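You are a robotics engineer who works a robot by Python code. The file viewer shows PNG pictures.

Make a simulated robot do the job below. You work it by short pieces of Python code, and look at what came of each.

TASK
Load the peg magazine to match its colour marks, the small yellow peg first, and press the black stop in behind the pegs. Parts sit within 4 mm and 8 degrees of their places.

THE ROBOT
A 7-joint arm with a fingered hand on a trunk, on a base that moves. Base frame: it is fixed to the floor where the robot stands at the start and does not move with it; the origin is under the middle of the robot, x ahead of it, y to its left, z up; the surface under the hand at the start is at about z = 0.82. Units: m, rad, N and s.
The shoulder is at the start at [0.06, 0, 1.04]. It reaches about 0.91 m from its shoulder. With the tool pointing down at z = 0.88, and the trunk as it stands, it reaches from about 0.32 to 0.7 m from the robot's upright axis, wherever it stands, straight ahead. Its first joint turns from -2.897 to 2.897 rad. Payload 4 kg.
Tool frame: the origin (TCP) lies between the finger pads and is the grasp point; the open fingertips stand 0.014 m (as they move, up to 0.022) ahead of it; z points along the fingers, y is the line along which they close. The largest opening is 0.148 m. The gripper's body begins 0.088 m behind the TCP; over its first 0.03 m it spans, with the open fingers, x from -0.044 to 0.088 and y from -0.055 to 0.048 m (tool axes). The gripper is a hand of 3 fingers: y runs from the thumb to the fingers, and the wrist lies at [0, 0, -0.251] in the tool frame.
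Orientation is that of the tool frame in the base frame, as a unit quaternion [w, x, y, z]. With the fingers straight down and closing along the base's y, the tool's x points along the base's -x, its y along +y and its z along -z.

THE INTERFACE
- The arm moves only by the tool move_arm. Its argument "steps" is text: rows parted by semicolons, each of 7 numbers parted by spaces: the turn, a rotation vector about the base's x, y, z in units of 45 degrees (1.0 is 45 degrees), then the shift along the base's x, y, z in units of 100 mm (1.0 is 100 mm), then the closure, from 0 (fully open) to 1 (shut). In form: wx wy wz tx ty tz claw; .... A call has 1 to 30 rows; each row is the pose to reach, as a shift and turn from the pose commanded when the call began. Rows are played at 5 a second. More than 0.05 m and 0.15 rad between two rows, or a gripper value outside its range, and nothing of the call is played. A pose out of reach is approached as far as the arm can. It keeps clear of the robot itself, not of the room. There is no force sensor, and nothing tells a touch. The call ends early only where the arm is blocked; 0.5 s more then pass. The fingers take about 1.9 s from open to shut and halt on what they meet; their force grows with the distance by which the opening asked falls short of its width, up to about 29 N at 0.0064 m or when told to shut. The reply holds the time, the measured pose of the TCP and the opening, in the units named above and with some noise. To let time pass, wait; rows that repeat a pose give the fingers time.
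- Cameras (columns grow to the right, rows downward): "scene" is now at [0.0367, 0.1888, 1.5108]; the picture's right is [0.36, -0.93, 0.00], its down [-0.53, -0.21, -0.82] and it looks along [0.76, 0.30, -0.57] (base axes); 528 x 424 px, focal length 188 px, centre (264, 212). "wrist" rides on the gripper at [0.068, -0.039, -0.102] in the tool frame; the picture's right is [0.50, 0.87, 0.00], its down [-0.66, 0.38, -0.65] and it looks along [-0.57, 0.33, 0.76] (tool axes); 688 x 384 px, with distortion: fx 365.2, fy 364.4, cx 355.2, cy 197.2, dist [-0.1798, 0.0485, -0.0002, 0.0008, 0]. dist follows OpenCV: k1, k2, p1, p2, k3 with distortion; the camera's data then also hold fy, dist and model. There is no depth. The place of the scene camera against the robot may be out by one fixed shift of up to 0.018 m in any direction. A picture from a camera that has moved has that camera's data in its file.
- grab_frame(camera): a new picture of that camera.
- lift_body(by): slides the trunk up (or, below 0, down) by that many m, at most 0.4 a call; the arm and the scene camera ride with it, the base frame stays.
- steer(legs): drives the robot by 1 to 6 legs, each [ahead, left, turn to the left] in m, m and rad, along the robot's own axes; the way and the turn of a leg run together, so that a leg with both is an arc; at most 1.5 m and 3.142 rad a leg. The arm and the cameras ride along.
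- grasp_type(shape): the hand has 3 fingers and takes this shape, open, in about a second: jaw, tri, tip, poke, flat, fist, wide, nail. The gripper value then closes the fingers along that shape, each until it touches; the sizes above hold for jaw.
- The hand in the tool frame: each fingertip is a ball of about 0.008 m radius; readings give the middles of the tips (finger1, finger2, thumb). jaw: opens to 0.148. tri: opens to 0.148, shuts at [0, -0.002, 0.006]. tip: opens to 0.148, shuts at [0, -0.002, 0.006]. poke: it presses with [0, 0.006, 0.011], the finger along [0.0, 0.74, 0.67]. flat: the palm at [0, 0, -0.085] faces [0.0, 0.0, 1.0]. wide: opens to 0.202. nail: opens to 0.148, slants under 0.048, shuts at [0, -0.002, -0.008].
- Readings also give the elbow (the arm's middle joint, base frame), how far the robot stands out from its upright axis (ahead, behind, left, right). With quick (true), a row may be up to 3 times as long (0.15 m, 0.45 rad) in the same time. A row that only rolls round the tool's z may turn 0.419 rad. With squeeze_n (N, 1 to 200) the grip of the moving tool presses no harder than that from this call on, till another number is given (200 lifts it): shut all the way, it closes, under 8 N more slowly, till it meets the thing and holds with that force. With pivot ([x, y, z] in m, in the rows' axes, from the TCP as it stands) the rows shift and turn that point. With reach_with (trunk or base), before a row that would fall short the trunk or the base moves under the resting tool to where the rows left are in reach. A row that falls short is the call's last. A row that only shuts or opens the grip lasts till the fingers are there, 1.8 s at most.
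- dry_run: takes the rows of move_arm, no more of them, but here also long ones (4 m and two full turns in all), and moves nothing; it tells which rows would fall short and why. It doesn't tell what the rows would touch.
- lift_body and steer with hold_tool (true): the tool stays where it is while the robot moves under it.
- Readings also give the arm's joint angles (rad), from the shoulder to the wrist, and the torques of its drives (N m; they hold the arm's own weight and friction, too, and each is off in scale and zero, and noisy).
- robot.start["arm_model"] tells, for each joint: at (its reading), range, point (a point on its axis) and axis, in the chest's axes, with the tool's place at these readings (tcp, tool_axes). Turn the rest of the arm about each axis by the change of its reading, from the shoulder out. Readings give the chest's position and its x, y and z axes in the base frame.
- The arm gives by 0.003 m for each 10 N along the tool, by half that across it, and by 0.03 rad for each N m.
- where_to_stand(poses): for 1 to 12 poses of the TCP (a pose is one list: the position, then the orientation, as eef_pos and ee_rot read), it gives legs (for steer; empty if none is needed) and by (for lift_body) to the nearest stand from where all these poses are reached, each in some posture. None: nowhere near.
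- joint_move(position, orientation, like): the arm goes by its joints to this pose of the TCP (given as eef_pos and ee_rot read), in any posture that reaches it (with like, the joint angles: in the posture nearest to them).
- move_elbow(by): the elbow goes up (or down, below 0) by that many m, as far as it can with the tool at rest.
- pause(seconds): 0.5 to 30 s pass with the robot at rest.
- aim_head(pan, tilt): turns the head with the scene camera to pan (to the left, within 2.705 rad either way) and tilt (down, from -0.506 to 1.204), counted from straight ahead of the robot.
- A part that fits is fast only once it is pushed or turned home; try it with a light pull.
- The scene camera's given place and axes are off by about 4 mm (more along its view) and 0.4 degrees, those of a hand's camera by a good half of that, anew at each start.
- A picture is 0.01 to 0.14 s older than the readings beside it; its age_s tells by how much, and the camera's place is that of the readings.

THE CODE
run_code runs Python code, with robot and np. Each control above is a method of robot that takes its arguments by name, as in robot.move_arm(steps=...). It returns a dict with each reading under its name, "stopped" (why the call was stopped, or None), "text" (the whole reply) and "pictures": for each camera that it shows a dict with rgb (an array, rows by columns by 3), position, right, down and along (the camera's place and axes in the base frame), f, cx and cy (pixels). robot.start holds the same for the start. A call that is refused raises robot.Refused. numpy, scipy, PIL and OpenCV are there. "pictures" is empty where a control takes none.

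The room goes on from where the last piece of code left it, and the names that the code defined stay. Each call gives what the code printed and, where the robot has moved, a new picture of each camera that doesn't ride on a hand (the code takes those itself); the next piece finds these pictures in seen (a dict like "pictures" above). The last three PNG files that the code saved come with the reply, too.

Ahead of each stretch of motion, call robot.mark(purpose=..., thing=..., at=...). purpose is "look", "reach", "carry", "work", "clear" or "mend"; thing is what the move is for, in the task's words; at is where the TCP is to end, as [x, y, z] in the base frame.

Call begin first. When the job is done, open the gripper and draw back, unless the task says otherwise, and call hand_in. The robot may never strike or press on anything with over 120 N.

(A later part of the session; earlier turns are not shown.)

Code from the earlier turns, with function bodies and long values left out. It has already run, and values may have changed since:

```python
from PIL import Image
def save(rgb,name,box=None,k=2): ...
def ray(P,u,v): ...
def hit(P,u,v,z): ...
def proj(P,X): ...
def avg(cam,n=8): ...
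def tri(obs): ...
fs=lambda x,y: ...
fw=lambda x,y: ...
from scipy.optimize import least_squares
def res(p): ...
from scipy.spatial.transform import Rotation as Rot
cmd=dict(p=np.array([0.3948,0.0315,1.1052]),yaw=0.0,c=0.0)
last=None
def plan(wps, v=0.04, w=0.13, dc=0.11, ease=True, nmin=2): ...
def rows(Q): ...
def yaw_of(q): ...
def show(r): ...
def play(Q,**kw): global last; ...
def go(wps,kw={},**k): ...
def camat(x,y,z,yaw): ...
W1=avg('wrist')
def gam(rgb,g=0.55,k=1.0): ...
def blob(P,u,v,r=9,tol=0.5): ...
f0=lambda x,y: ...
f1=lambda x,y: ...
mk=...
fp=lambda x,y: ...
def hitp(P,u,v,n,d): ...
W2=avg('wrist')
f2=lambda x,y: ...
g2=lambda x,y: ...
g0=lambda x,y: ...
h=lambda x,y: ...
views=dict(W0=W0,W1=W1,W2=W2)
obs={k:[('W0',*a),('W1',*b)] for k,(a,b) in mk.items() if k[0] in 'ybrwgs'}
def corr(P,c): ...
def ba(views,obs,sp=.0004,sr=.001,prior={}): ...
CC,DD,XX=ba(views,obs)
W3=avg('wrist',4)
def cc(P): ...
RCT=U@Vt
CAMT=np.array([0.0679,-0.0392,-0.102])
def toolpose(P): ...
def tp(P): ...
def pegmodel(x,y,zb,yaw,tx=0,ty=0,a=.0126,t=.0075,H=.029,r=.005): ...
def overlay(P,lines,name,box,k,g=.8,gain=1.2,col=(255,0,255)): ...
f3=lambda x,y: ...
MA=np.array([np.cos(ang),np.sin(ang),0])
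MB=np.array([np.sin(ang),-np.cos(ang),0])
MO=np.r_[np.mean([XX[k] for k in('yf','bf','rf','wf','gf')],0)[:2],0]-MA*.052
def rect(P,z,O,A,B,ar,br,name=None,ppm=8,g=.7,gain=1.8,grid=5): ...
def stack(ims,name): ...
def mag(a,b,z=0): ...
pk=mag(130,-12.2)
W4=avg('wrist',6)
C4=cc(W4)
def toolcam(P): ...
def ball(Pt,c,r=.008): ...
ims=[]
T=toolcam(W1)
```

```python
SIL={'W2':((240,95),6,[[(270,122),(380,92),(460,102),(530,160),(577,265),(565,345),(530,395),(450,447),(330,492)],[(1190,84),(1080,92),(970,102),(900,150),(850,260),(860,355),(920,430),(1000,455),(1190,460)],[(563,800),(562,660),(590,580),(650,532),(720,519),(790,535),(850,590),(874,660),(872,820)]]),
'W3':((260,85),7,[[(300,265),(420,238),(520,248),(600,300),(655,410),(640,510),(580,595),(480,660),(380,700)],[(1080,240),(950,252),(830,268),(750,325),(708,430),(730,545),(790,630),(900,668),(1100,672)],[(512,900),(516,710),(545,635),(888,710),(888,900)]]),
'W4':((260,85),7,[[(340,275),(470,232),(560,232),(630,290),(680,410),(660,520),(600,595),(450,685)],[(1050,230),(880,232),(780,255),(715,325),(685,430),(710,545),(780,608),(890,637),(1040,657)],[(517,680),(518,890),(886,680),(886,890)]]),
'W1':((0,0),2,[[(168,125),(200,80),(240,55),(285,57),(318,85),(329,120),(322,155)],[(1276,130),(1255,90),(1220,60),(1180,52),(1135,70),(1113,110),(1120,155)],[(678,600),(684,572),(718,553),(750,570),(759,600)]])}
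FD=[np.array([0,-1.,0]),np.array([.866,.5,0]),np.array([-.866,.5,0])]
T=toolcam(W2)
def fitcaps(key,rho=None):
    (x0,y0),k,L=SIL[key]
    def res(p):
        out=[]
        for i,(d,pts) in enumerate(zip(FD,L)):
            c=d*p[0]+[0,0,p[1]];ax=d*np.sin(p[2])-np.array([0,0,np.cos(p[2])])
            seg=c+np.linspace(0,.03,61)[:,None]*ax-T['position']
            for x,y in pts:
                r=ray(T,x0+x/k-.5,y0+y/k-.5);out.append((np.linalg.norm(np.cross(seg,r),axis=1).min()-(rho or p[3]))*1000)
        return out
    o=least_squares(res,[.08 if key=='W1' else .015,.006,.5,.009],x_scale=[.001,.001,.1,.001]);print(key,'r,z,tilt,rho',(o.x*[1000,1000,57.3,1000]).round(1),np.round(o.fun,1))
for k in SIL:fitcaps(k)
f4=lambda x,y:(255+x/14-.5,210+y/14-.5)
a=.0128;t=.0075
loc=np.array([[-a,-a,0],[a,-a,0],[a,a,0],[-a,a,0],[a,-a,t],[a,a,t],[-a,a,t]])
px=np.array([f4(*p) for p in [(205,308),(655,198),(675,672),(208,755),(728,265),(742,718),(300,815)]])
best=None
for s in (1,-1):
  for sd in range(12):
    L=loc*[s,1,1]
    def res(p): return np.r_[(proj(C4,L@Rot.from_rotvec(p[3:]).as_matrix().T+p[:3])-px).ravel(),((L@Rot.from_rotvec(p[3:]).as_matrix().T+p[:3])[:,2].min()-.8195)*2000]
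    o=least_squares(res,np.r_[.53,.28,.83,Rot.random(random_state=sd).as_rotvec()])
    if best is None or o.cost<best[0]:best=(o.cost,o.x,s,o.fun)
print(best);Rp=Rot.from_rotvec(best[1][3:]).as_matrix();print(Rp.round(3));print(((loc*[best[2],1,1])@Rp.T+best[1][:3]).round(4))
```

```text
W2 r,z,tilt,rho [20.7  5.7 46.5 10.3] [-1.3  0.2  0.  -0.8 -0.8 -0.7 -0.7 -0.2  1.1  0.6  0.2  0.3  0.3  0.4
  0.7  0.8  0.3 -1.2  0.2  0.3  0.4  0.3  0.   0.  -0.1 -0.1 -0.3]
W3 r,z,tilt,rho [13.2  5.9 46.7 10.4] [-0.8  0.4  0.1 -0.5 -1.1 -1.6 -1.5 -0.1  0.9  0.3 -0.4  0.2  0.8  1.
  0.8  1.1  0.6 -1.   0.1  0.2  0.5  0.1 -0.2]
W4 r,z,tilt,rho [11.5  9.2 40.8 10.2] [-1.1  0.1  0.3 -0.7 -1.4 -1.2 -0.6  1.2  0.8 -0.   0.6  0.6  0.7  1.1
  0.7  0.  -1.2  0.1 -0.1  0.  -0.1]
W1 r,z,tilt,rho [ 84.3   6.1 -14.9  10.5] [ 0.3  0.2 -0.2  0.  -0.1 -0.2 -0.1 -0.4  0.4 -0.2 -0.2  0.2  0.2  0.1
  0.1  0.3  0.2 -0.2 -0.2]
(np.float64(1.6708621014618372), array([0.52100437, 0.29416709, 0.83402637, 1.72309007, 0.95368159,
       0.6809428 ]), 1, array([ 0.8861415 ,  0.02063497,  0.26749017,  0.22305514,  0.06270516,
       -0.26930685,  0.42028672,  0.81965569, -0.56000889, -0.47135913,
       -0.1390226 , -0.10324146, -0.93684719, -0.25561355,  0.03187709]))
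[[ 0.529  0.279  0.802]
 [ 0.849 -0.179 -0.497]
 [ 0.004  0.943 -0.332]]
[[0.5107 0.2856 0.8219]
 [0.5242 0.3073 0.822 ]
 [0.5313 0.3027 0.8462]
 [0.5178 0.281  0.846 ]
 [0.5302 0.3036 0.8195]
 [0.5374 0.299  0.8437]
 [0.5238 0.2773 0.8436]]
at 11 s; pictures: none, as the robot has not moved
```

```python
def fuse(P,r=None):
    p,R=toolpose(P);r=r or last
    pf=.45*(cmd['p']-[.0004,0,.0002])+.275*p+.275*np.array(r['eef_pos'])
    Q=dict(P);Q['position']=np.array(P['position'])+pf-p;Q['cmd']=(cmd['p'].copy(),cmd['yaw'],cmd['c']);return Q
W4f=fuse(W4)
robot.mark(purpose='mend',thing='small yellow peg',at=[.513,.299,.88])
go([(.505,.335,.897,-67,.62),(.513,.299,.88,-61.8,.62)],v=.03)
W5=fuse(avg('wrist',6));print(tp(W5));C5=cc(W5)
save(W5['rgb'],'w.png',None,2)
Lp=loc@Rp.T+best[1][:3]
overlay(C5,[Lp[[0,1,2,3,0]],Lp[[1,4,5,6,3]]],'w2.png',(280,90,440,290),6)
```

```text
t 12.2 stopped None pos [0.5131, 0.2984, 0.8808] cmd [0.513 0.299 0.88 ] yaw (np.float64(-61.84886754298327), array([0.06, 0.1 ])) -61.8 grip 0.057 c 0.62
 tips [[0.0315, 0.0186, 0.0052], [-0.0305, 0.0182, 0.0061], [-0.0006, -0.0359, 0.006]] q [-0.618, 0.717, -0.052, 1.41, 0.038, 1.019, 0.065] tau [-0.09, -17.32, -0.79, -6.28, -0.12, 0.06, 0.07]
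(array([0.5129, 0.2989, 0.8801]), np.float64(-61.77), array([0.13, 0.1 ]))
at 12 s; pictures: scene, w.png, w2.png
```

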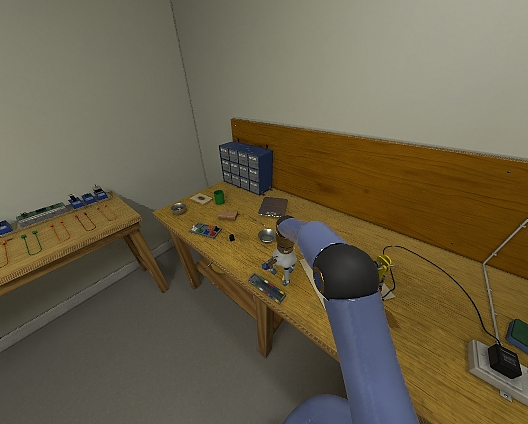

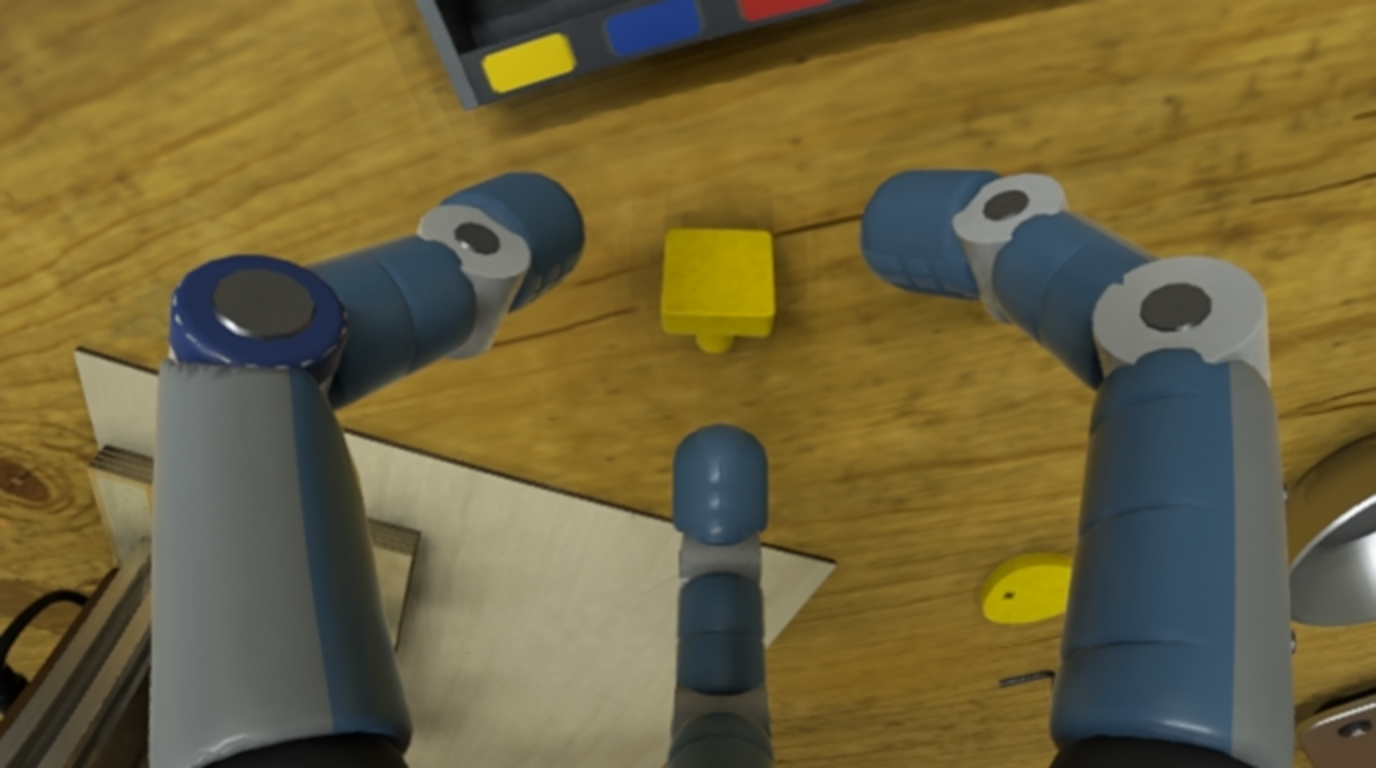

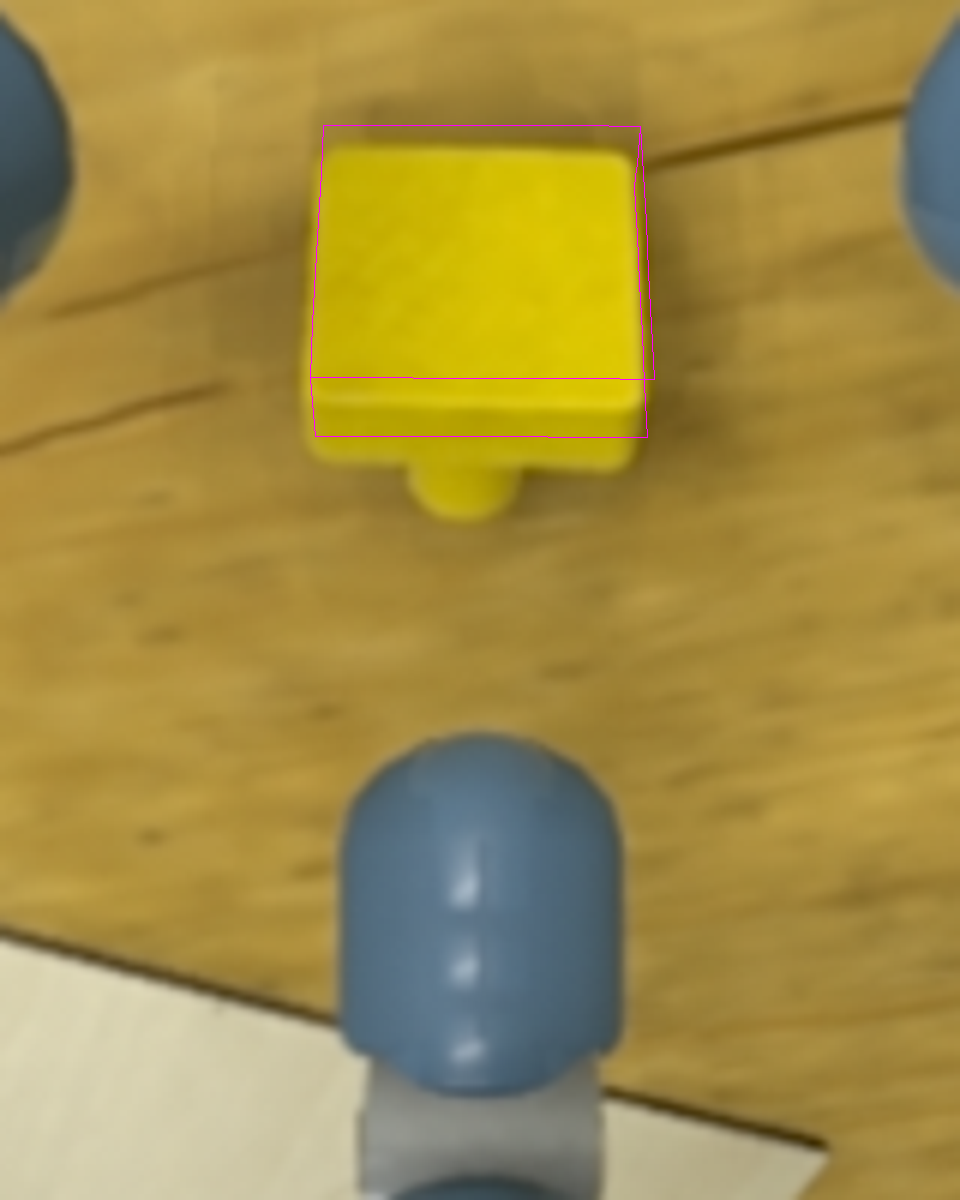

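```python
SIL['W5']=((0,0),2,[[(480,185),(520,172),(555,182),(578,207),(584,235),(575,265),(550,290),(525,305)],[(980,170),(915,170),(880,187),(862,225),(868,262),(895,288),(940,297)],[(673,510),(674,470),(684,443),(720,424),(755,440),(768,470),(768,510)]])
fitcaps('W5')
views.update(W4=W4f,W5=W5)
hh=lambda x,y:(x/2-.5,y/2-.5)
for k,uv in dict(gn=(584,146),wn=(512,197),rn=(447,245),s1=(644,104),s2=(702,65),c1=(787,623)).items(): obs[k].append(('W4',*hh(*uv)))
for k,uv in dict(yf=(529,63),bf=(654,25),c1=(836,562),c2=(76,347),crack=(500,345)).items():
    if k!='crack': obs[k].append(('W5',*hh(*uv)))
obs['cf']=[('W0',*mk['cf'][0]),('W1',*mk['cf'][1]),('W4',*hh(810,184))]
obs['pin1']=[('W0',*mk['pin1'][0]),('W1',*mk['pin1'][1]),('W4',*hh(790,177))]
obs['pin2']=[('W0',*mk['pin2'][0]),('W1',*mk['pin2'][1]),('W4',*hh(737,92))]
obs['ef']=[('W0',*mk['ef'][0]),('W1',*mk['ef'][1]),('W5',*hh(466,110))]
CC,DD,XX=ba(views,obs,sp=.0006,sr=.0012)
for k in XX:print(k,XX[k].round(4),round((XX[k]-MO)@MA*1000,1),round((XX[k]-MO)@MB*1000,1))
C4=corr(W4f,CC+DD['W4']);C5=corr(W5,CC+DD['W5'])
f5=lambda x,y:(280+x/6-.5,90+y/6-.5)
px5=np.array([f5(*p) for p in [(320,142),(640,150),(648,408),(303,398),(640,472),(308,462)]])
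def res(p):
    L=loc@Rot.from_rotvec(p[3:]).as_matrix().T+p[:3]
    return np.r_[(proj(C4,L)-px).ravel(),(proj(C5,L[[0,1,2,3,5,6]])-px5).ravel()]
o=least_squares(res,best[1]);print(o.fun.round(1));Rp=Rot.from_rotvec(o.x[3:]).as_matrix();Pp=o.x[:3];print(Pp,Rp.round(3),np.degrees(np.arctan2(Rp[1,2],Rp[0,2])));Lp=loc@Rp.T+Pp;print(Lp.round(4))
```

```text
W5 r,z,tilt,rho [23.5 14.1 61.5  7.8] [-0.6  2.7  2.3 -1.1 -5.7 -4.4  0.5  3.5  1.2  3.3  1.7 -4.1 -4.9  0.2
  2.6  2.5  2.1 -0.1 -7.5 -0.3  2.6  2.7]
cost 24.84346605195937 162 c [-1.32  0.4   0.36  0.89 -1.45  0.97] sd [0.85 1.5  1.65 2.19 2.21 2.29]
[[ 0.03  0.38 -0.14 -0.91 -0.42 -0.38]
 [-0.22 -0.12  0.05  1.37  0.08  0.38]
 [-0.05 -0.62  0.89  0.93 -0.52  1.25]
 [-0.07  0.24 -0.04 -0.66  0.37 -0.56]
 [ 0.2   0.1  -0.63 -0.5   0.36 -0.48]]
yf [0.4606 0.2868 0.8347] 0.8 -0.2
bf [0.4683 0.3119 0.8345] 26.9 -0.2
rf [0.4755 0.3366 0.8353] 52.7 -0.5
wf [0.4831 0.3612 0.8359] 78.5 -0.6
gf [0.4912 0.3866 0.835 ] 105.1 -0.3
yn [0.4278 0.2971 0.8221] 0.9 -34.6
bn [0.435  0.3214 0.8235] 26.2 -34.8
rn [0.443  0.3468 0.8228] 52.9 -34.6
wn [0.4506 0.3719 0.8228] 79.1 -34.7
gn [0.4582 0.3967 0.8231] 105.1 -34.8
s1 [0.4639 0.4154 0.8225] 124.6 -34.8
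s2 [0.469  0.4325 0.8228] 142.4 -34.9
c1 [0.659  0.2611 0.8203] 34.4 197.0
c2 [0.4408 0.1026 0.8202] -181.2 35.0
c3 [0.8434 0.0206 0.8217] -141.4 443.8
crack [0.4993 0.17   0.8177] -99.6 71.1
ptop [0.5979 0.1614 0.8495] -78.9 167.8
pA [0.58   0.1636 0.8289] -82.0 150.1
pB [0.5998 0.1795 0.829 ] -61.1 164.3
cf [0.5087 0.428  0.8298] 149.8 4.4
pin1 [0.5045 0.4254 0.8272] 146.1 1.1
pin2 [0.4788 0.4339 0.828 ] 146.7 -26.0
ef [0.4605 0.2706 0.8369] -14.8 4.5
[ 0.7 -0.2  0.4  0.5  0.2  0.3  0.3  0.9 -0.6 -0.4 -0.2  0.3 -1.2 -0.4
  0.4  0.4 -0.4  0.2 -0.2  0.2  0.4  0.7 -0.3 -1.3  0.4 -0.8]
[0.52226378 0.29364575 0.83481325] [[ 0.542  0.291  0.789]
 [ 0.84  -0.198 -0.505]
 [ 0.009  0.936 -0.352]] -32.614719532180196
[[0.5116 0.2854 0.8227]
 [0.5255 0.3069 0.8229]
 [0.5329 0.3019 0.8469]
 [0.5191 0.2804 0.8467]
 [0.5314 0.3031 0.8203]
 [0.5388 0.2981 0.8443]
 [0.525  0.2766 0.844 ]]
at 12 s; pictures: none, as the robot has not moved
```

```python
def fitcaps(key,r0,each=False):
    (x0,y0),k,L=SIL[key]
    def res(p):
        out=[]
        for i,(d,pts) in enumerate(zip(FD,L)):
            c=d*p[0]+[0,0,p[1]];ax=d*np.sin(p[2])-np.array([0,0,np.cos(p[2])])
            seg=c+np.linspace(0,.03,301)[:,None]*ax-T['position']
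            for x,y in pts:
                r=ray(T,x0+x/k-.5,y0+y/k-.5);out.append((np.linalg.norm(np.cross(seg,r),axis=1).min()-p[3])*1000)
        return out
    o=least_squares(res,[r0,.006,.6 if r0<.06 else -.2,.01],x_scale=[.001,.001,.1,.001]);print(key,'r,z,tilt,rho',(o.x*[1000,1000,57.3,1000]).round(1),np.round(o.fun,1))
T=toolcam(W2)
for k,r0 in dict(W5=.037,W2=.023,W3=.015,W4=.011,W1=.084).items():fitcaps(k,r0)
T5=toolcam(W5);overlay(T5,[ball(T5,d*.0365+[0,0,.006],r) for d in FD for r in(.008,.0103)],'w.png',(200,60,540,300),4)
```

```text
W5 r,z,tilt,rho [38.9  7.6 38.5 10.3] [-1.5  0.1  0.2  0.4  0.3  0.1  0.2  1.4  1.   0.4  0.  -0.6 -0.6 -0.4
 -0.8 -0.5 -0.6 -0.4  0.2  0.3  0.4  0.3]
W2 r,z,tilt,rho [20.8  6.4 47.  10.4] [-1.4  0.2  0.1 -0.6 -0.6 -0.5 -0.6 -0.2  1.2  0.6  0.2  0.3  0.2  0.1
  0.5  0.6  0.2 -1.2 -0.1  0.   0.2  0.2  0.   0.1  0.1  0.1 -0.1]
W3 r,z,tilt,rho [13.4  6.6 47.1 10.5] [-0.8  0.4  0.2 -0.3 -0.8 -1.4 -1.3 -0.   1.   0.3 -0.4  0.1  0.7  0.8
  0.7  1.   0.6 -1.  -0.2 -0.1  0.3  0.4  0.1]
W4 r,z,tilt,rho [11.7  9.8 41.4 10.3] [-1.2  0.1  0.4 -0.5 -1.1 -1.  -0.5  1.3  0.8 -0.   0.5  0.5  0.5  0.9
  0.6 -0.  -1.2 -0.2 -0.4  0.3  0.1]
W1 r,z,tilt,rho [ 84.9   6.8 -14.7  10.6] [ 0.1  0.  -0.3  0.1  0.   0.   0.1 -0.3  0.5 -0.1 -0.1  0.1 -0.1 -0.1
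 -0.3 -0.   0.1 -0.   0.1]
at 12 s; pictures: w.png
```

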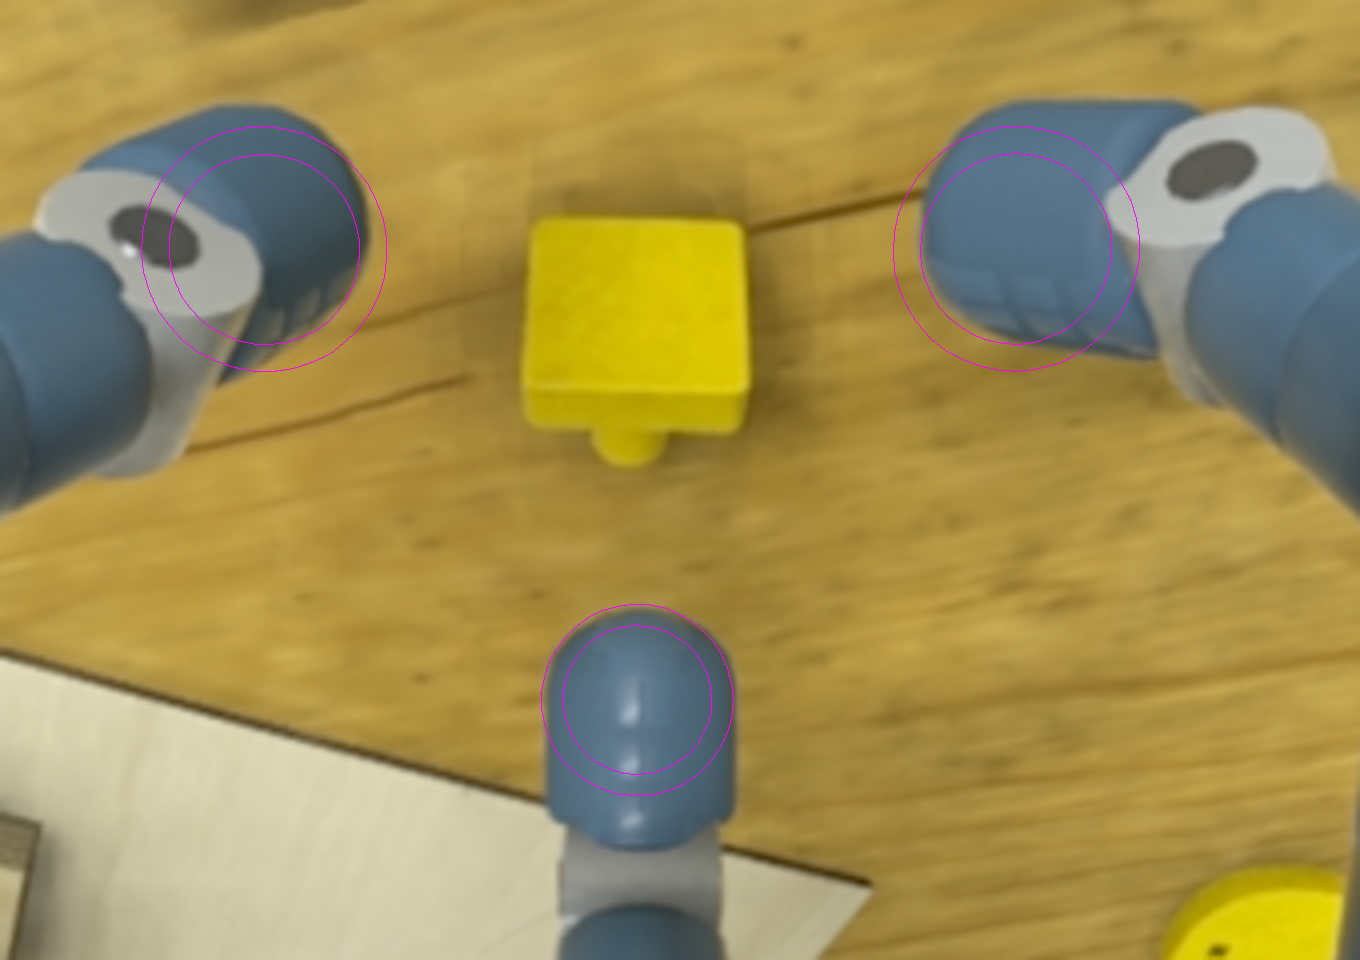

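```python
az=np.radians(-32.6);nh=np.array([np.cos(az),np.sin(az),0])
P1=np.array([.5245,.2923,.820])
def tcp_for(x,z): return P1+nh*(x-38)/1000+[0,0,(z+7)/1000]
arc=[(24.5,42),(24.5,30),(23,25.5),(18.9,25.4),(14.1,28.2),(8.9,30.2),(3.3,32.5),(-2.6,33.9),(-8.7,34.3),(-13.5,34.6),(-16,38),(-16,46),(-13,56)]
Q=[[*tcp_for(x,z),-62.6,.62] for x,z in arc]
robot.mark(purpose='mend',thing='small yellow peg',at=[.5074,.3032,.892])
c0=dict(cmd);cmd.update(p=np.array(Q[-1][:3]),yaw=-62.6)
Q2=plan([(.5074,.3032,.892,-95,.76)],v=.02,dc=.05);cmd.update(c0)
Q=np.vstack([Q,Q2]);print(Q.round(4))
play(Q)
W6=fuse(avg('wrist',6));print(tp(W6));C6=cc(W6)
save(W6['rgb'],'w.png',None,2)
```

```text
[[  0.5131   0.2996   0.869  -62.6      0.62  ]
 [  0.5131   0.2996   0.857  -62.6      0.62  ]
 [  0.5119   0.3004   0.8525 -62.6      0.62  ]
 [  0.5084   0.3026   0.8524 -62.6      0.62  ]
 [  0.5044   0.3052   0.8552 -62.6      0.62  ]
 [  0.5      0.308    0.8572 -62.6      0.62  ]
 [  0.4953   0.311    0.8595 -62.6      0.62  ]
 [  0.4903   0.3142   0.8609 -62.6      0.62  ]
 [  0.4852   0.3175   0.8613 -62.6      0.62  ]
 [  0.4811   0.32     0.8616 -62.6      0.62  ]
 [  0.479    0.3214   0.865  -62.6      0.62  ]
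 [  0.479    0.3214   0.873  -62.6      0.62  ]
 [  0.4815   0.3198   0.883  -62.6      0.62  ]
 [  0.4839   0.3183   0.8838 -65.5      0.6325]
 [  0.489    0.315    0.8856 -71.9      0.6602]
 [  0.4945   0.3115   0.8875 -78.8      0.69  ]
 [  0.5      0.308    0.8894 -85.7      0.7198]
 [  0.5051   0.3047   0.8912 -92.1      0.7475]
 [  0.5074   0.3032   0.892  -95.       0.76  ]]
t 16.5 stopped None pos [0.5063, 0.3031, 0.8908] cmd [0.5074 0.3032 0.892 ] yaw (np.float64(-94.94339820791323), array([-0.25, -0.23])) -95.0 grip 0.0336 c 0.76
 tips [[0.0205, 0.0109, 0.0045], [-0.0198, 0.0108, 0.0051], [-0.0004, -0.024, 0.0053]] q [-0.726, 0.698, -0.202, 1.415, 0.152, 1.037, 0.578] tau [0.26, -17.39, -1.42, -5.78, -0.1, -0.12, -0.01]
(array([0.5069, 0.3034, 0.8915]), np.float64(-94.86), array([-0.2 , -0.19]))
at 16 s; pictures: scene, w.png
```

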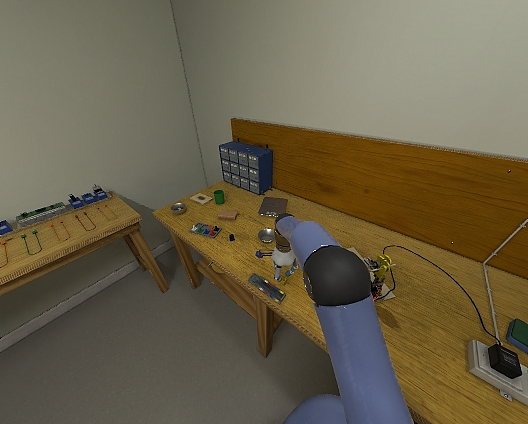

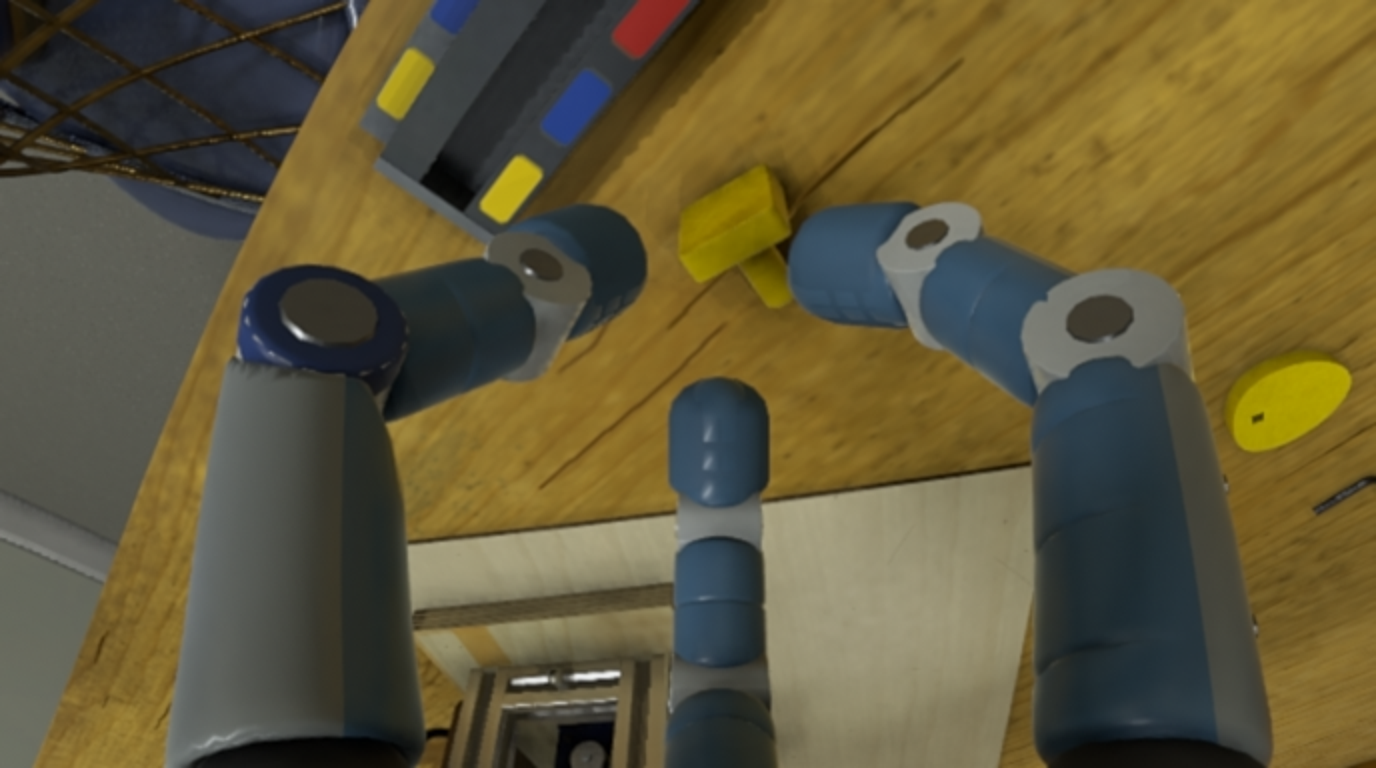

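```python
def pegfull(P,R,a=.0128,t=.0075,H=.029,r=.005):
    return [l@R.T+P for l in pegmodel(0,0,0,0,a=a,t=t,H=H,r=r)]
overlay(C6,pegfull(Pp,Rp),'w2.png',(320,70,420,170),10)
```

```text
at 16 s; pictures: w2.png
```

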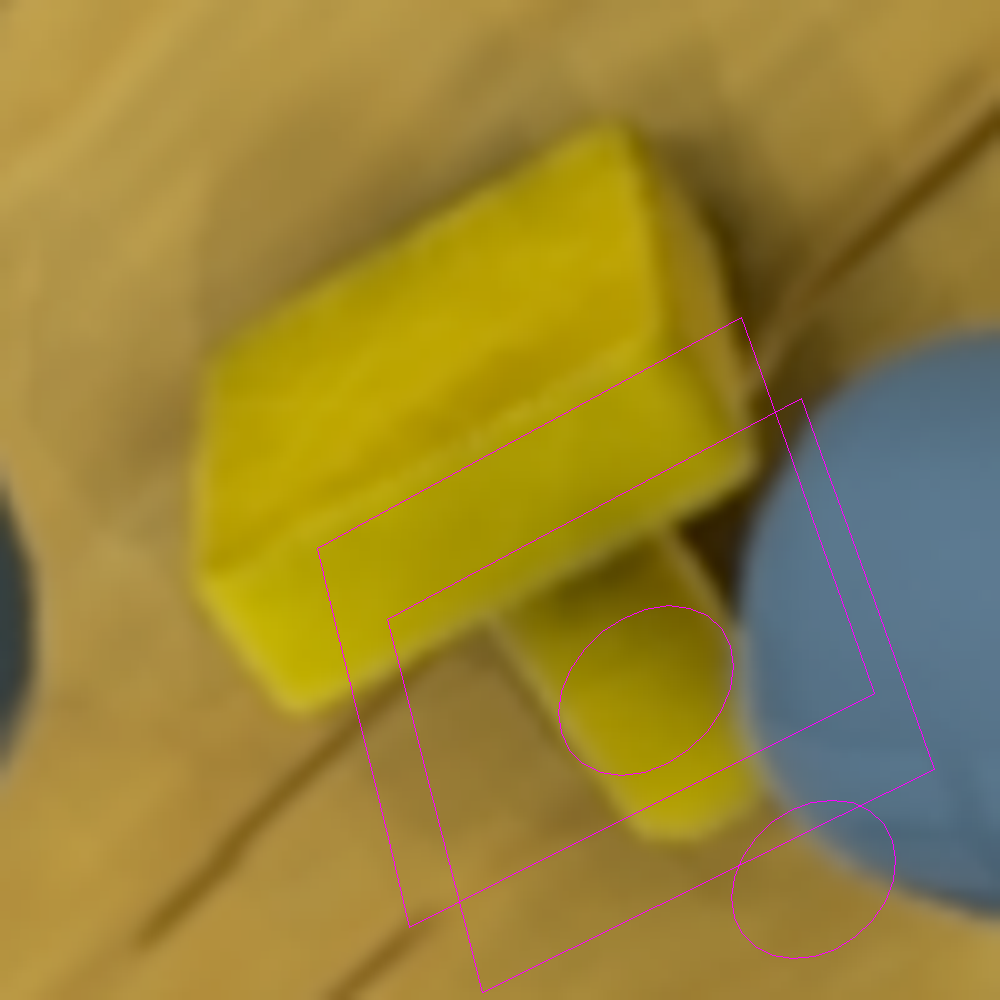

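```python
f6=lambda x,y:(320+x/10-.5,70+y/10-.5)
px6=np.array([f6(*p) for p in [(205,362),(622,112),(663,335),(188,580),(718,235),(762,470),(293,724)]])
for t_ in (.007,.008,.009):
    loc2=loc.copy();loc2[4:,2]=t_
    def res(p):
        L=loc2@Rot.from_rotvec(p[3:]).as_matrix().T+p[:3]
        return np.r_[(proj(C6,L)-px6).ravel(),(L[:,2].min()-.8195)*1000]
    o=least_squares(res,np.r_[Pp,Rot.from_matrix(Rp).as_rotvec()]);print(t_,o.cost,o.fun.round(1));R6=Rot.from_rotvec(o.x[3:]).as_matrix();P6=o.x[:3];print(P6,R6[:,2].round(3),np.degrees(np.arctan2(R6[1,2],R6[0,2])));L6=loc2@R6.T+P6;print(L6.round(4))
    if t_==.008: overlay(C6,pegfull(P6,R6,t=.008,H=.030),'w2.png',(320,70,420,170),10);keep=(P6,R6,L6)
P6,R6,L6=keep
print('pivot x rel P1',(L6[:2].mean(0)-P1)@nh*1000)
```

```text
0.007 10.049234782378658 [ 0.5  0.1  1.6  0.7  1.4  0.2  0.6  2.3 -1.3 -0.6 -1.  -1.3 -1.7 -1.2
  0. ]
[0.50947562 0.30254327 0.83245116] [ 0.837 -0.547  0.013] -33.13638478595275
[[0.5026 0.2916 0.8198]
 [0.5165 0.3131 0.8195]
 [0.5164 0.3135 0.8451]
 [0.5024 0.292  0.8454]
 [0.5224 0.3092 0.8196]
 [0.5223 0.3096 0.8452]
 [0.5083 0.2882 0.8455]]
0.008 3.7316338885251827 [ 0.2 -0.4  1.1 -0.   0.7 -0.7  0.2  1.7 -0.7  0.2 -0.5 -0.5 -1.  -0.3
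 -0.2]
[0.50919222 0.30263379 0.83218426] [ 0.841 -0.541  0.015] -32.786359652364084
[[0.5024 0.2917 0.8195]
 [0.5162 0.3132 0.8193]
 [0.516  0.3136 0.8449]
 [0.5022 0.2921 0.8451]
 [0.523  0.3089 0.8194]
 [0.5227 0.3092 0.845 ]
 [0.5089 0.2877 0.8452]]
0.009 3.457813875311532 [-0.1 -0.9  0.6 -0.7  0.1 -1.4 -0.2  1.1 -0.2  1.  -0.   0.4 -0.1  0.6
 -0.5]
[0.5089255  0.30268843 0.83184372] [ 0.844 -0.537  0.015] -32.47454895074481
[[0.5022 0.2917 0.8191]
 [0.5159 0.3133 0.819 ]
 [0.5157 0.3137 0.8446]
 [0.5019 0.2921 0.8447]
 [0.5235 0.3085 0.8191]
 [0.5233 0.3088 0.8447]
 [0.5095 0.2872 0.8449]]
pivot x rel P1 -18.27617119572572
at 16 s; pictures: w2.png
```

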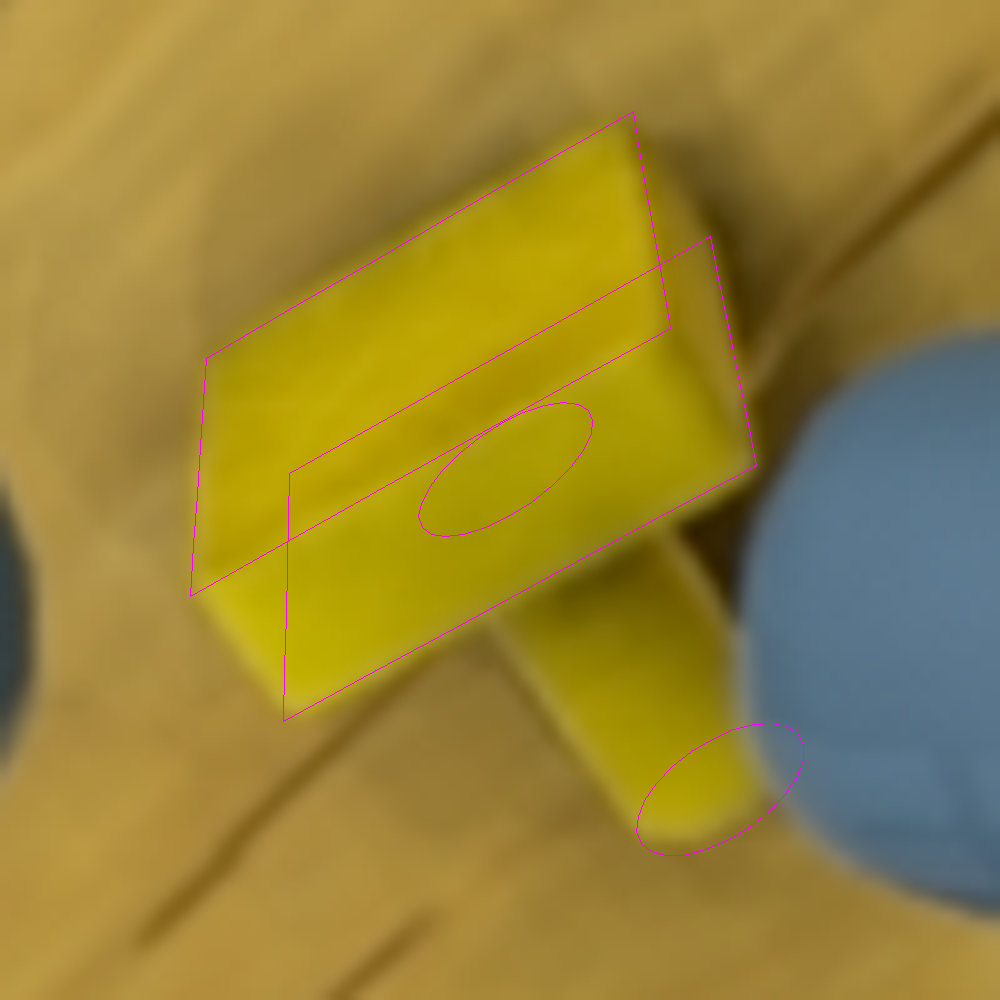

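```python
SIL['W6']=((0,0),2,[[(550,213),(585,204),(618,212),(640,237),(647,265),(640,295),(615,317),(580,333)],[(905,202),(850,205),(815,215),(795,240),(788,268),(797,298),(825,319),(880,326)],[(669,470),(669,420),(682,393),(718,377),(752,390),(769,420),(769,470)]])
fitcaps('W6',.026)
T6=toolcam(W6);overlay(T6,[ball(T6,d*.0255+[0,0,.007],r) for d in FD for r in(.0103,)],'w.png',(240,80,500,280),5)
```

```text
W6 r,z,tilt,rho [25.9  8.1 43.9 10.3] [-1.1  0.2  0.  -0.5 -0.5 -0.3 -0.3  1.   0.7  0.   0.2  0.   0.3  0.4
  0.  -0.7 -0.   0.1  0.2  0.2  0.1  0.2  0. ]
at 16 s; pictures: w.png
```

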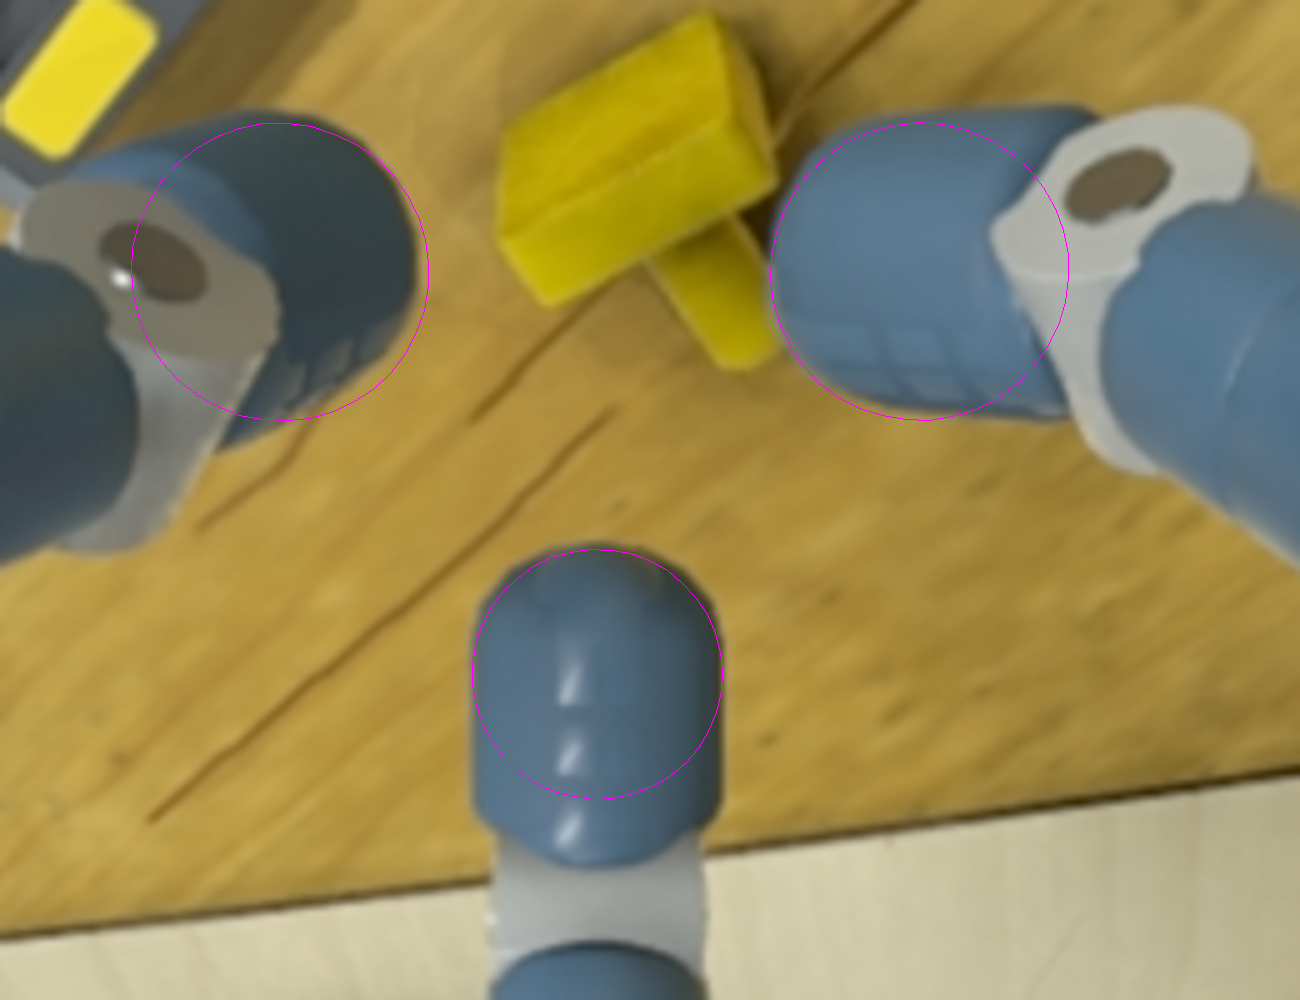

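```python
P2=L6[:2].mean(0);P2[2]=0
f2d=np.array([np.cos(np.radians(-65)),np.sin(np.radians(-65)),0])*.0257
def tc(x,z): return [*(P2+nh*x/1000-f2d+[0,0,z]),-95,.76]
robot.mark(purpose='mend',thing='small yellow peg',at=tc(-4.5,.8594)[:3])
Q=plan([tc(4.8,.872),tc(4.8,.8592)],v=.012)
Q=np.vstack([Q,tc(2.5,.8593),tc(-1,.8594),tc(-4.5,.8594)])
play(Q)
W7=fuse(avg('wrist',4));C7=cc(W7)
overlay(C7,pegfull(P6,R6,t=.008,H=.030),'w2.png',(280,140,460,320),6)
```

```text
t 18.6 stopped None pos [0.4957, 0.3278, 0.8609] cmd [0.4946 0.3282 0.8594] yaw (np.float64(-94.78166492547513), array([-0.41, -0.06])) -95.0 grip 0.0356 c 0.76
 tips [[0.0217, 0.0125, 0.0071], [-0.0203, 0.012, 0.0049], [-0.0002, -0.0264, 0.0064]] q [-0.77, 0.754, -0.19, 1.419, 0.155, 0.979, 0.627] tau [0.44, -15.42, -1.27, -5.4, 0.0, -0.18, 0.06]
at 19 s; pictures: scene, w2.png
```

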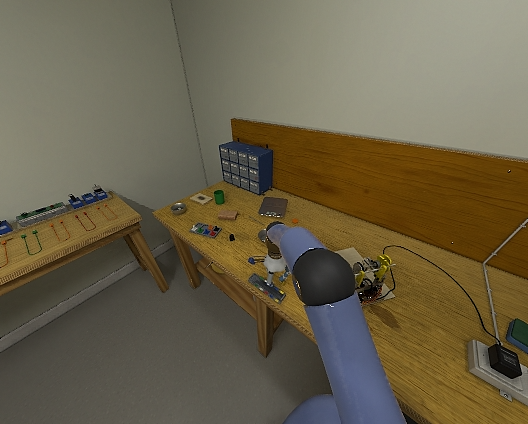

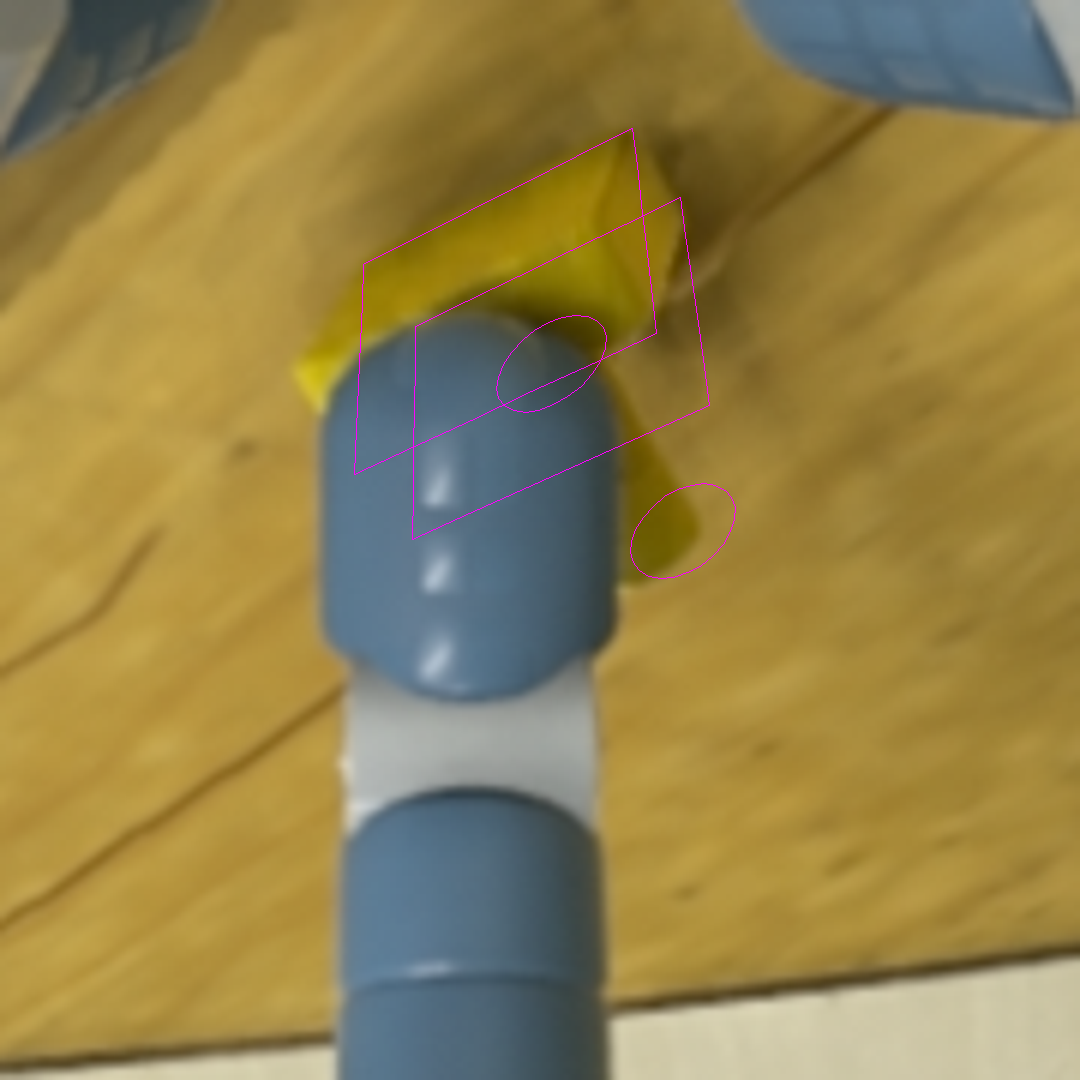

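```python
ctr=P2-nh*.0128
Q=[tc(-7,.8595),tc(-9.5,.8596),tc(-12,.8597),tc(-14.5,.8599),tc(-16,.8615),tc(-16,.867),tc(-14,.876)]
robot.mark(purpose='mend',thing='small yellow peg',at=[ctr[0],ctr[1],.885])
c0=dict(cmd);cmd.update(p=np.array(Q[-1][:3]))
Q2=plan([(ctr[0],ctr[1],.885,-95,.76)],v=.02);cmd.update(c0)
play(np.vstack([Q,Q2]))
W8=fuse(avg('wrist',4));C8=cc(W8)
save(W8['rgb'],'w.png',None,2)
overlay(C8,pegmodel(ctr[0],ctr[1],.8195,-32.8,a=.0128,t=.008,H=.03),'w2.png',(300,50,420,170),8)
```

```text
t 21.1 stopped None pos [0.4974, 0.3094, 0.8847] cmd [0.4985 0.3093 0.885 ] yaw (np.float64(-94.78149385755258), array([-0.25, -0.23])) -95.0 grip 0.0354 c 0.76
 tips [[0.0217, 0.0125, 0.0071], [-0.0231, 0.0125, 0.0064], [-0.0002, -0.0264, 0.0064]] q [-0.74, 0.696, -0.194, 1.442, 0.148, 1.014, 0.597] tau [0.79, -16.56, -1.56, -6.16, -0.09, 0.03, 0.04]
at 21 s; pictures: scene, w.png, w2.png
```

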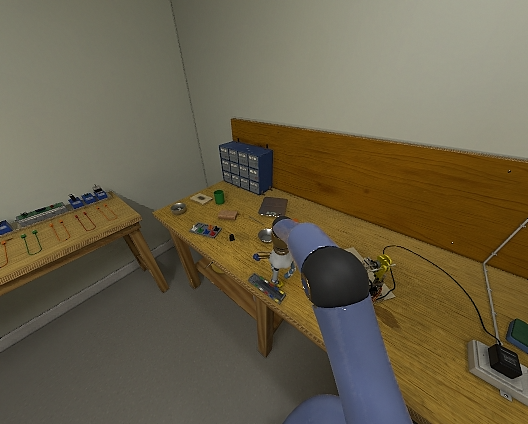

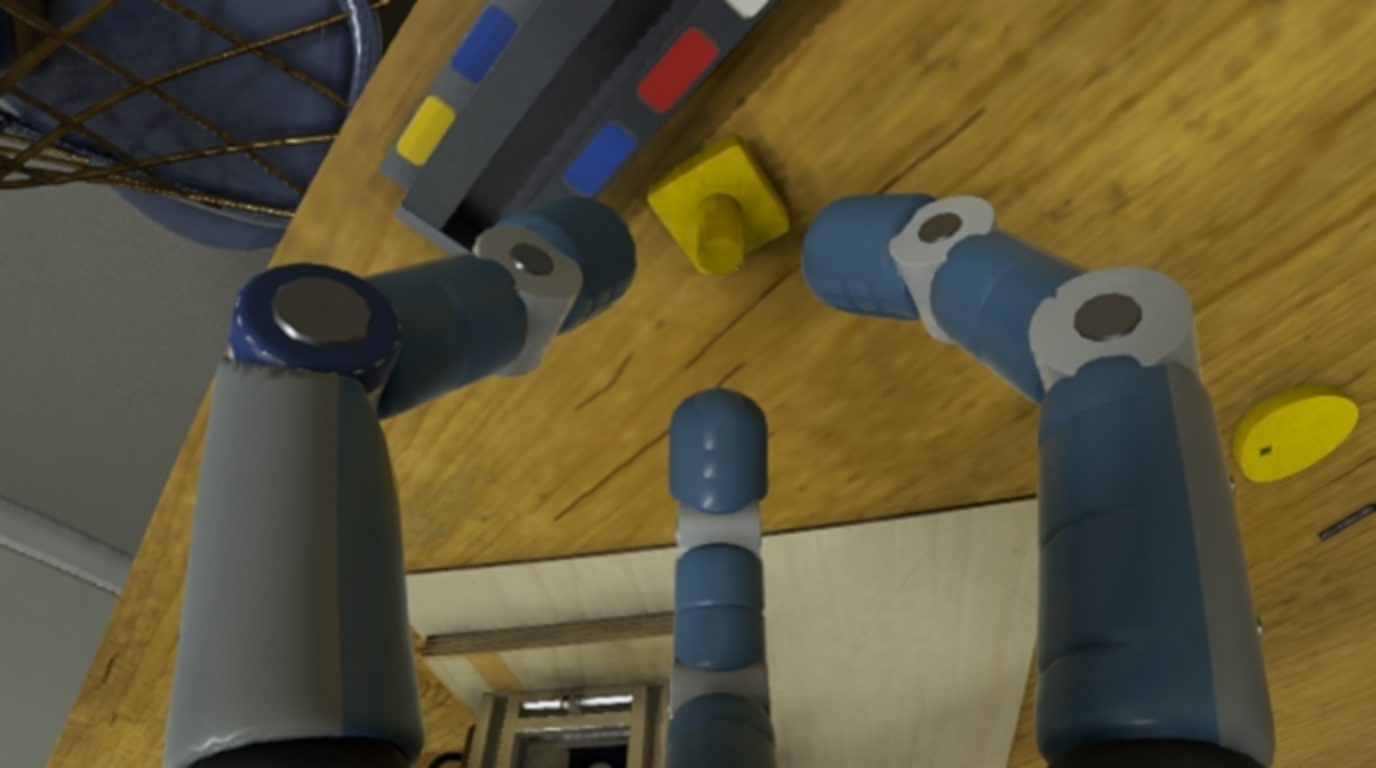

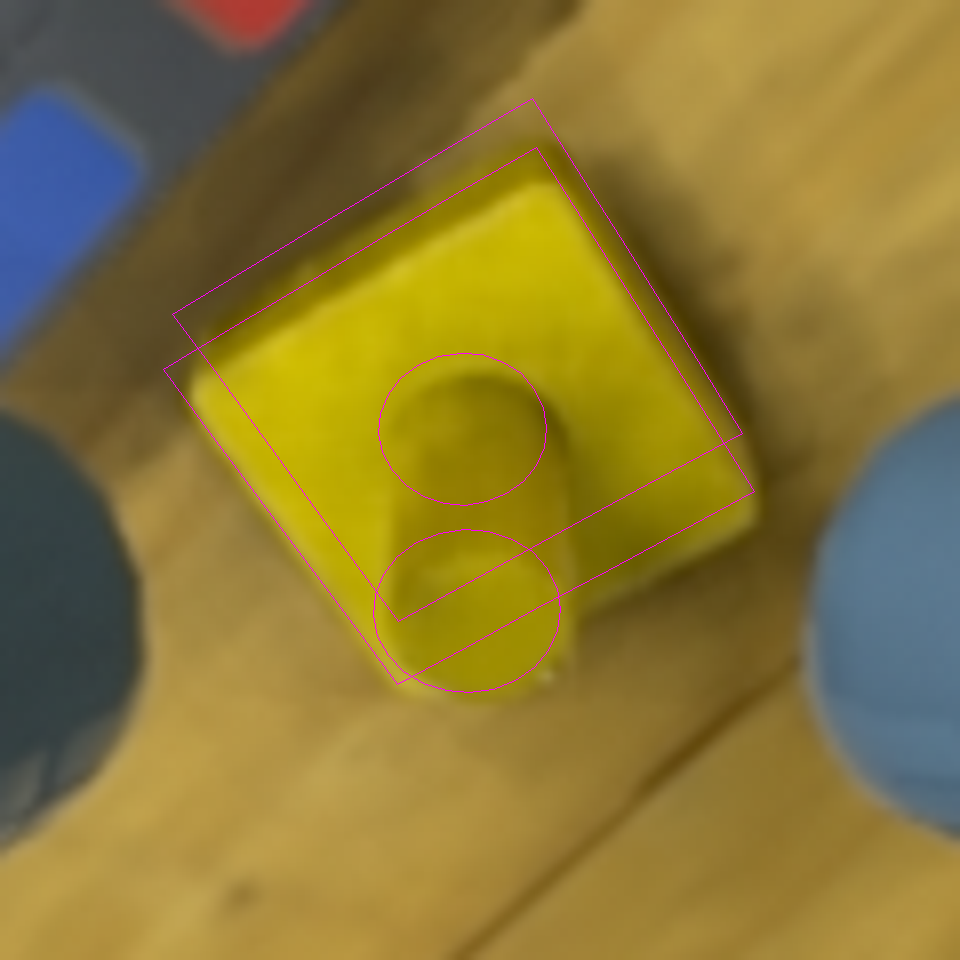

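```python
PA,PT,PH=.0128,.008,.0292
def fitpeg(C,corners,top=None,zb=.8195,free_z=False,x0=None):
    # corners: pixel coords of foot's top-face corners (any subset); top: stem top centre
    X=[hit(C,*c,zb+PT) for c in corners]
    if x0 is None:
        c=hit(C,*top,zb+PH) if top is not None else np.mean(X,0)
        d=X[0]-c;x0=[c[0],c[1],np.degrees(np.arctan2(d[1],d[0]))-45]
    def res(p):
        z=p[3] if free_z else zb
        L=pegmodel(p[0],p[1],z,p[2],a=PA,t=PT,H=PH);q=proj(C,L[1][:4]);r=[]
        for c in corners: r+=list(q[np.linalg.norm(q-c,axis=1).argmin()]-c)
        if top is not None: r+=list(proj(C,[p[0],p[1],z+PH])[0]-top)
        return r
    o=least_squares(res,[*x0,zb],x_scale=[.001,.001,1,.001]);p=o.x
    print('peg',p[:2].round(4),'yaw',round(p[2]%90,1),'z',round(p[3],4),'res',o.fun.round(1));return p
f8=lambda x,y:np.array((300+x/8-.5,50+y/8-.5))
cs=[f8(186,386),f8(549,173),f8(764,521),f8(405,710)]
p=fitpeg(C8,cs,f8(483,622));fitpeg(C8,cs,f8(483,622),free_z=True)
print('a,b',(np.r_[p[:2],0]-MO)@MA,(np.r_[p[:2],0]-MO)@MB)
overlay(C8,pegmodel(p[0],p[1],.8195,p[2],a=PA,t=PT,H=PH),'w2.png',(300,50,420,170),8)
stack([rect(C4,.828,MO,MA,MB,(85,165),(-45,15),ppm=12,gain=1.5),rect(C8,.8348,MO,MA,MB,(-25,55),(-45,15),ppm=12,gain=1.5)],'w.png')
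```

```text
peg [0.4999 0.3084] yaw 56.3 z 0.8195 res [-0.9  0.3  0.8  0.   0.1 -0.4  0.1 -0.8 -0.2  0.9]
peg [0.5001 0.3079] yaw 56.3 z 0.8185 res [-0.6  0.3  0.7  0.2 -0.1 -0.5  0.2 -1.  -0.2  0.7]
a,b 0.03283589740624439 0.0310223516378506
at 21 s; pictures: w2.png, w.png
```

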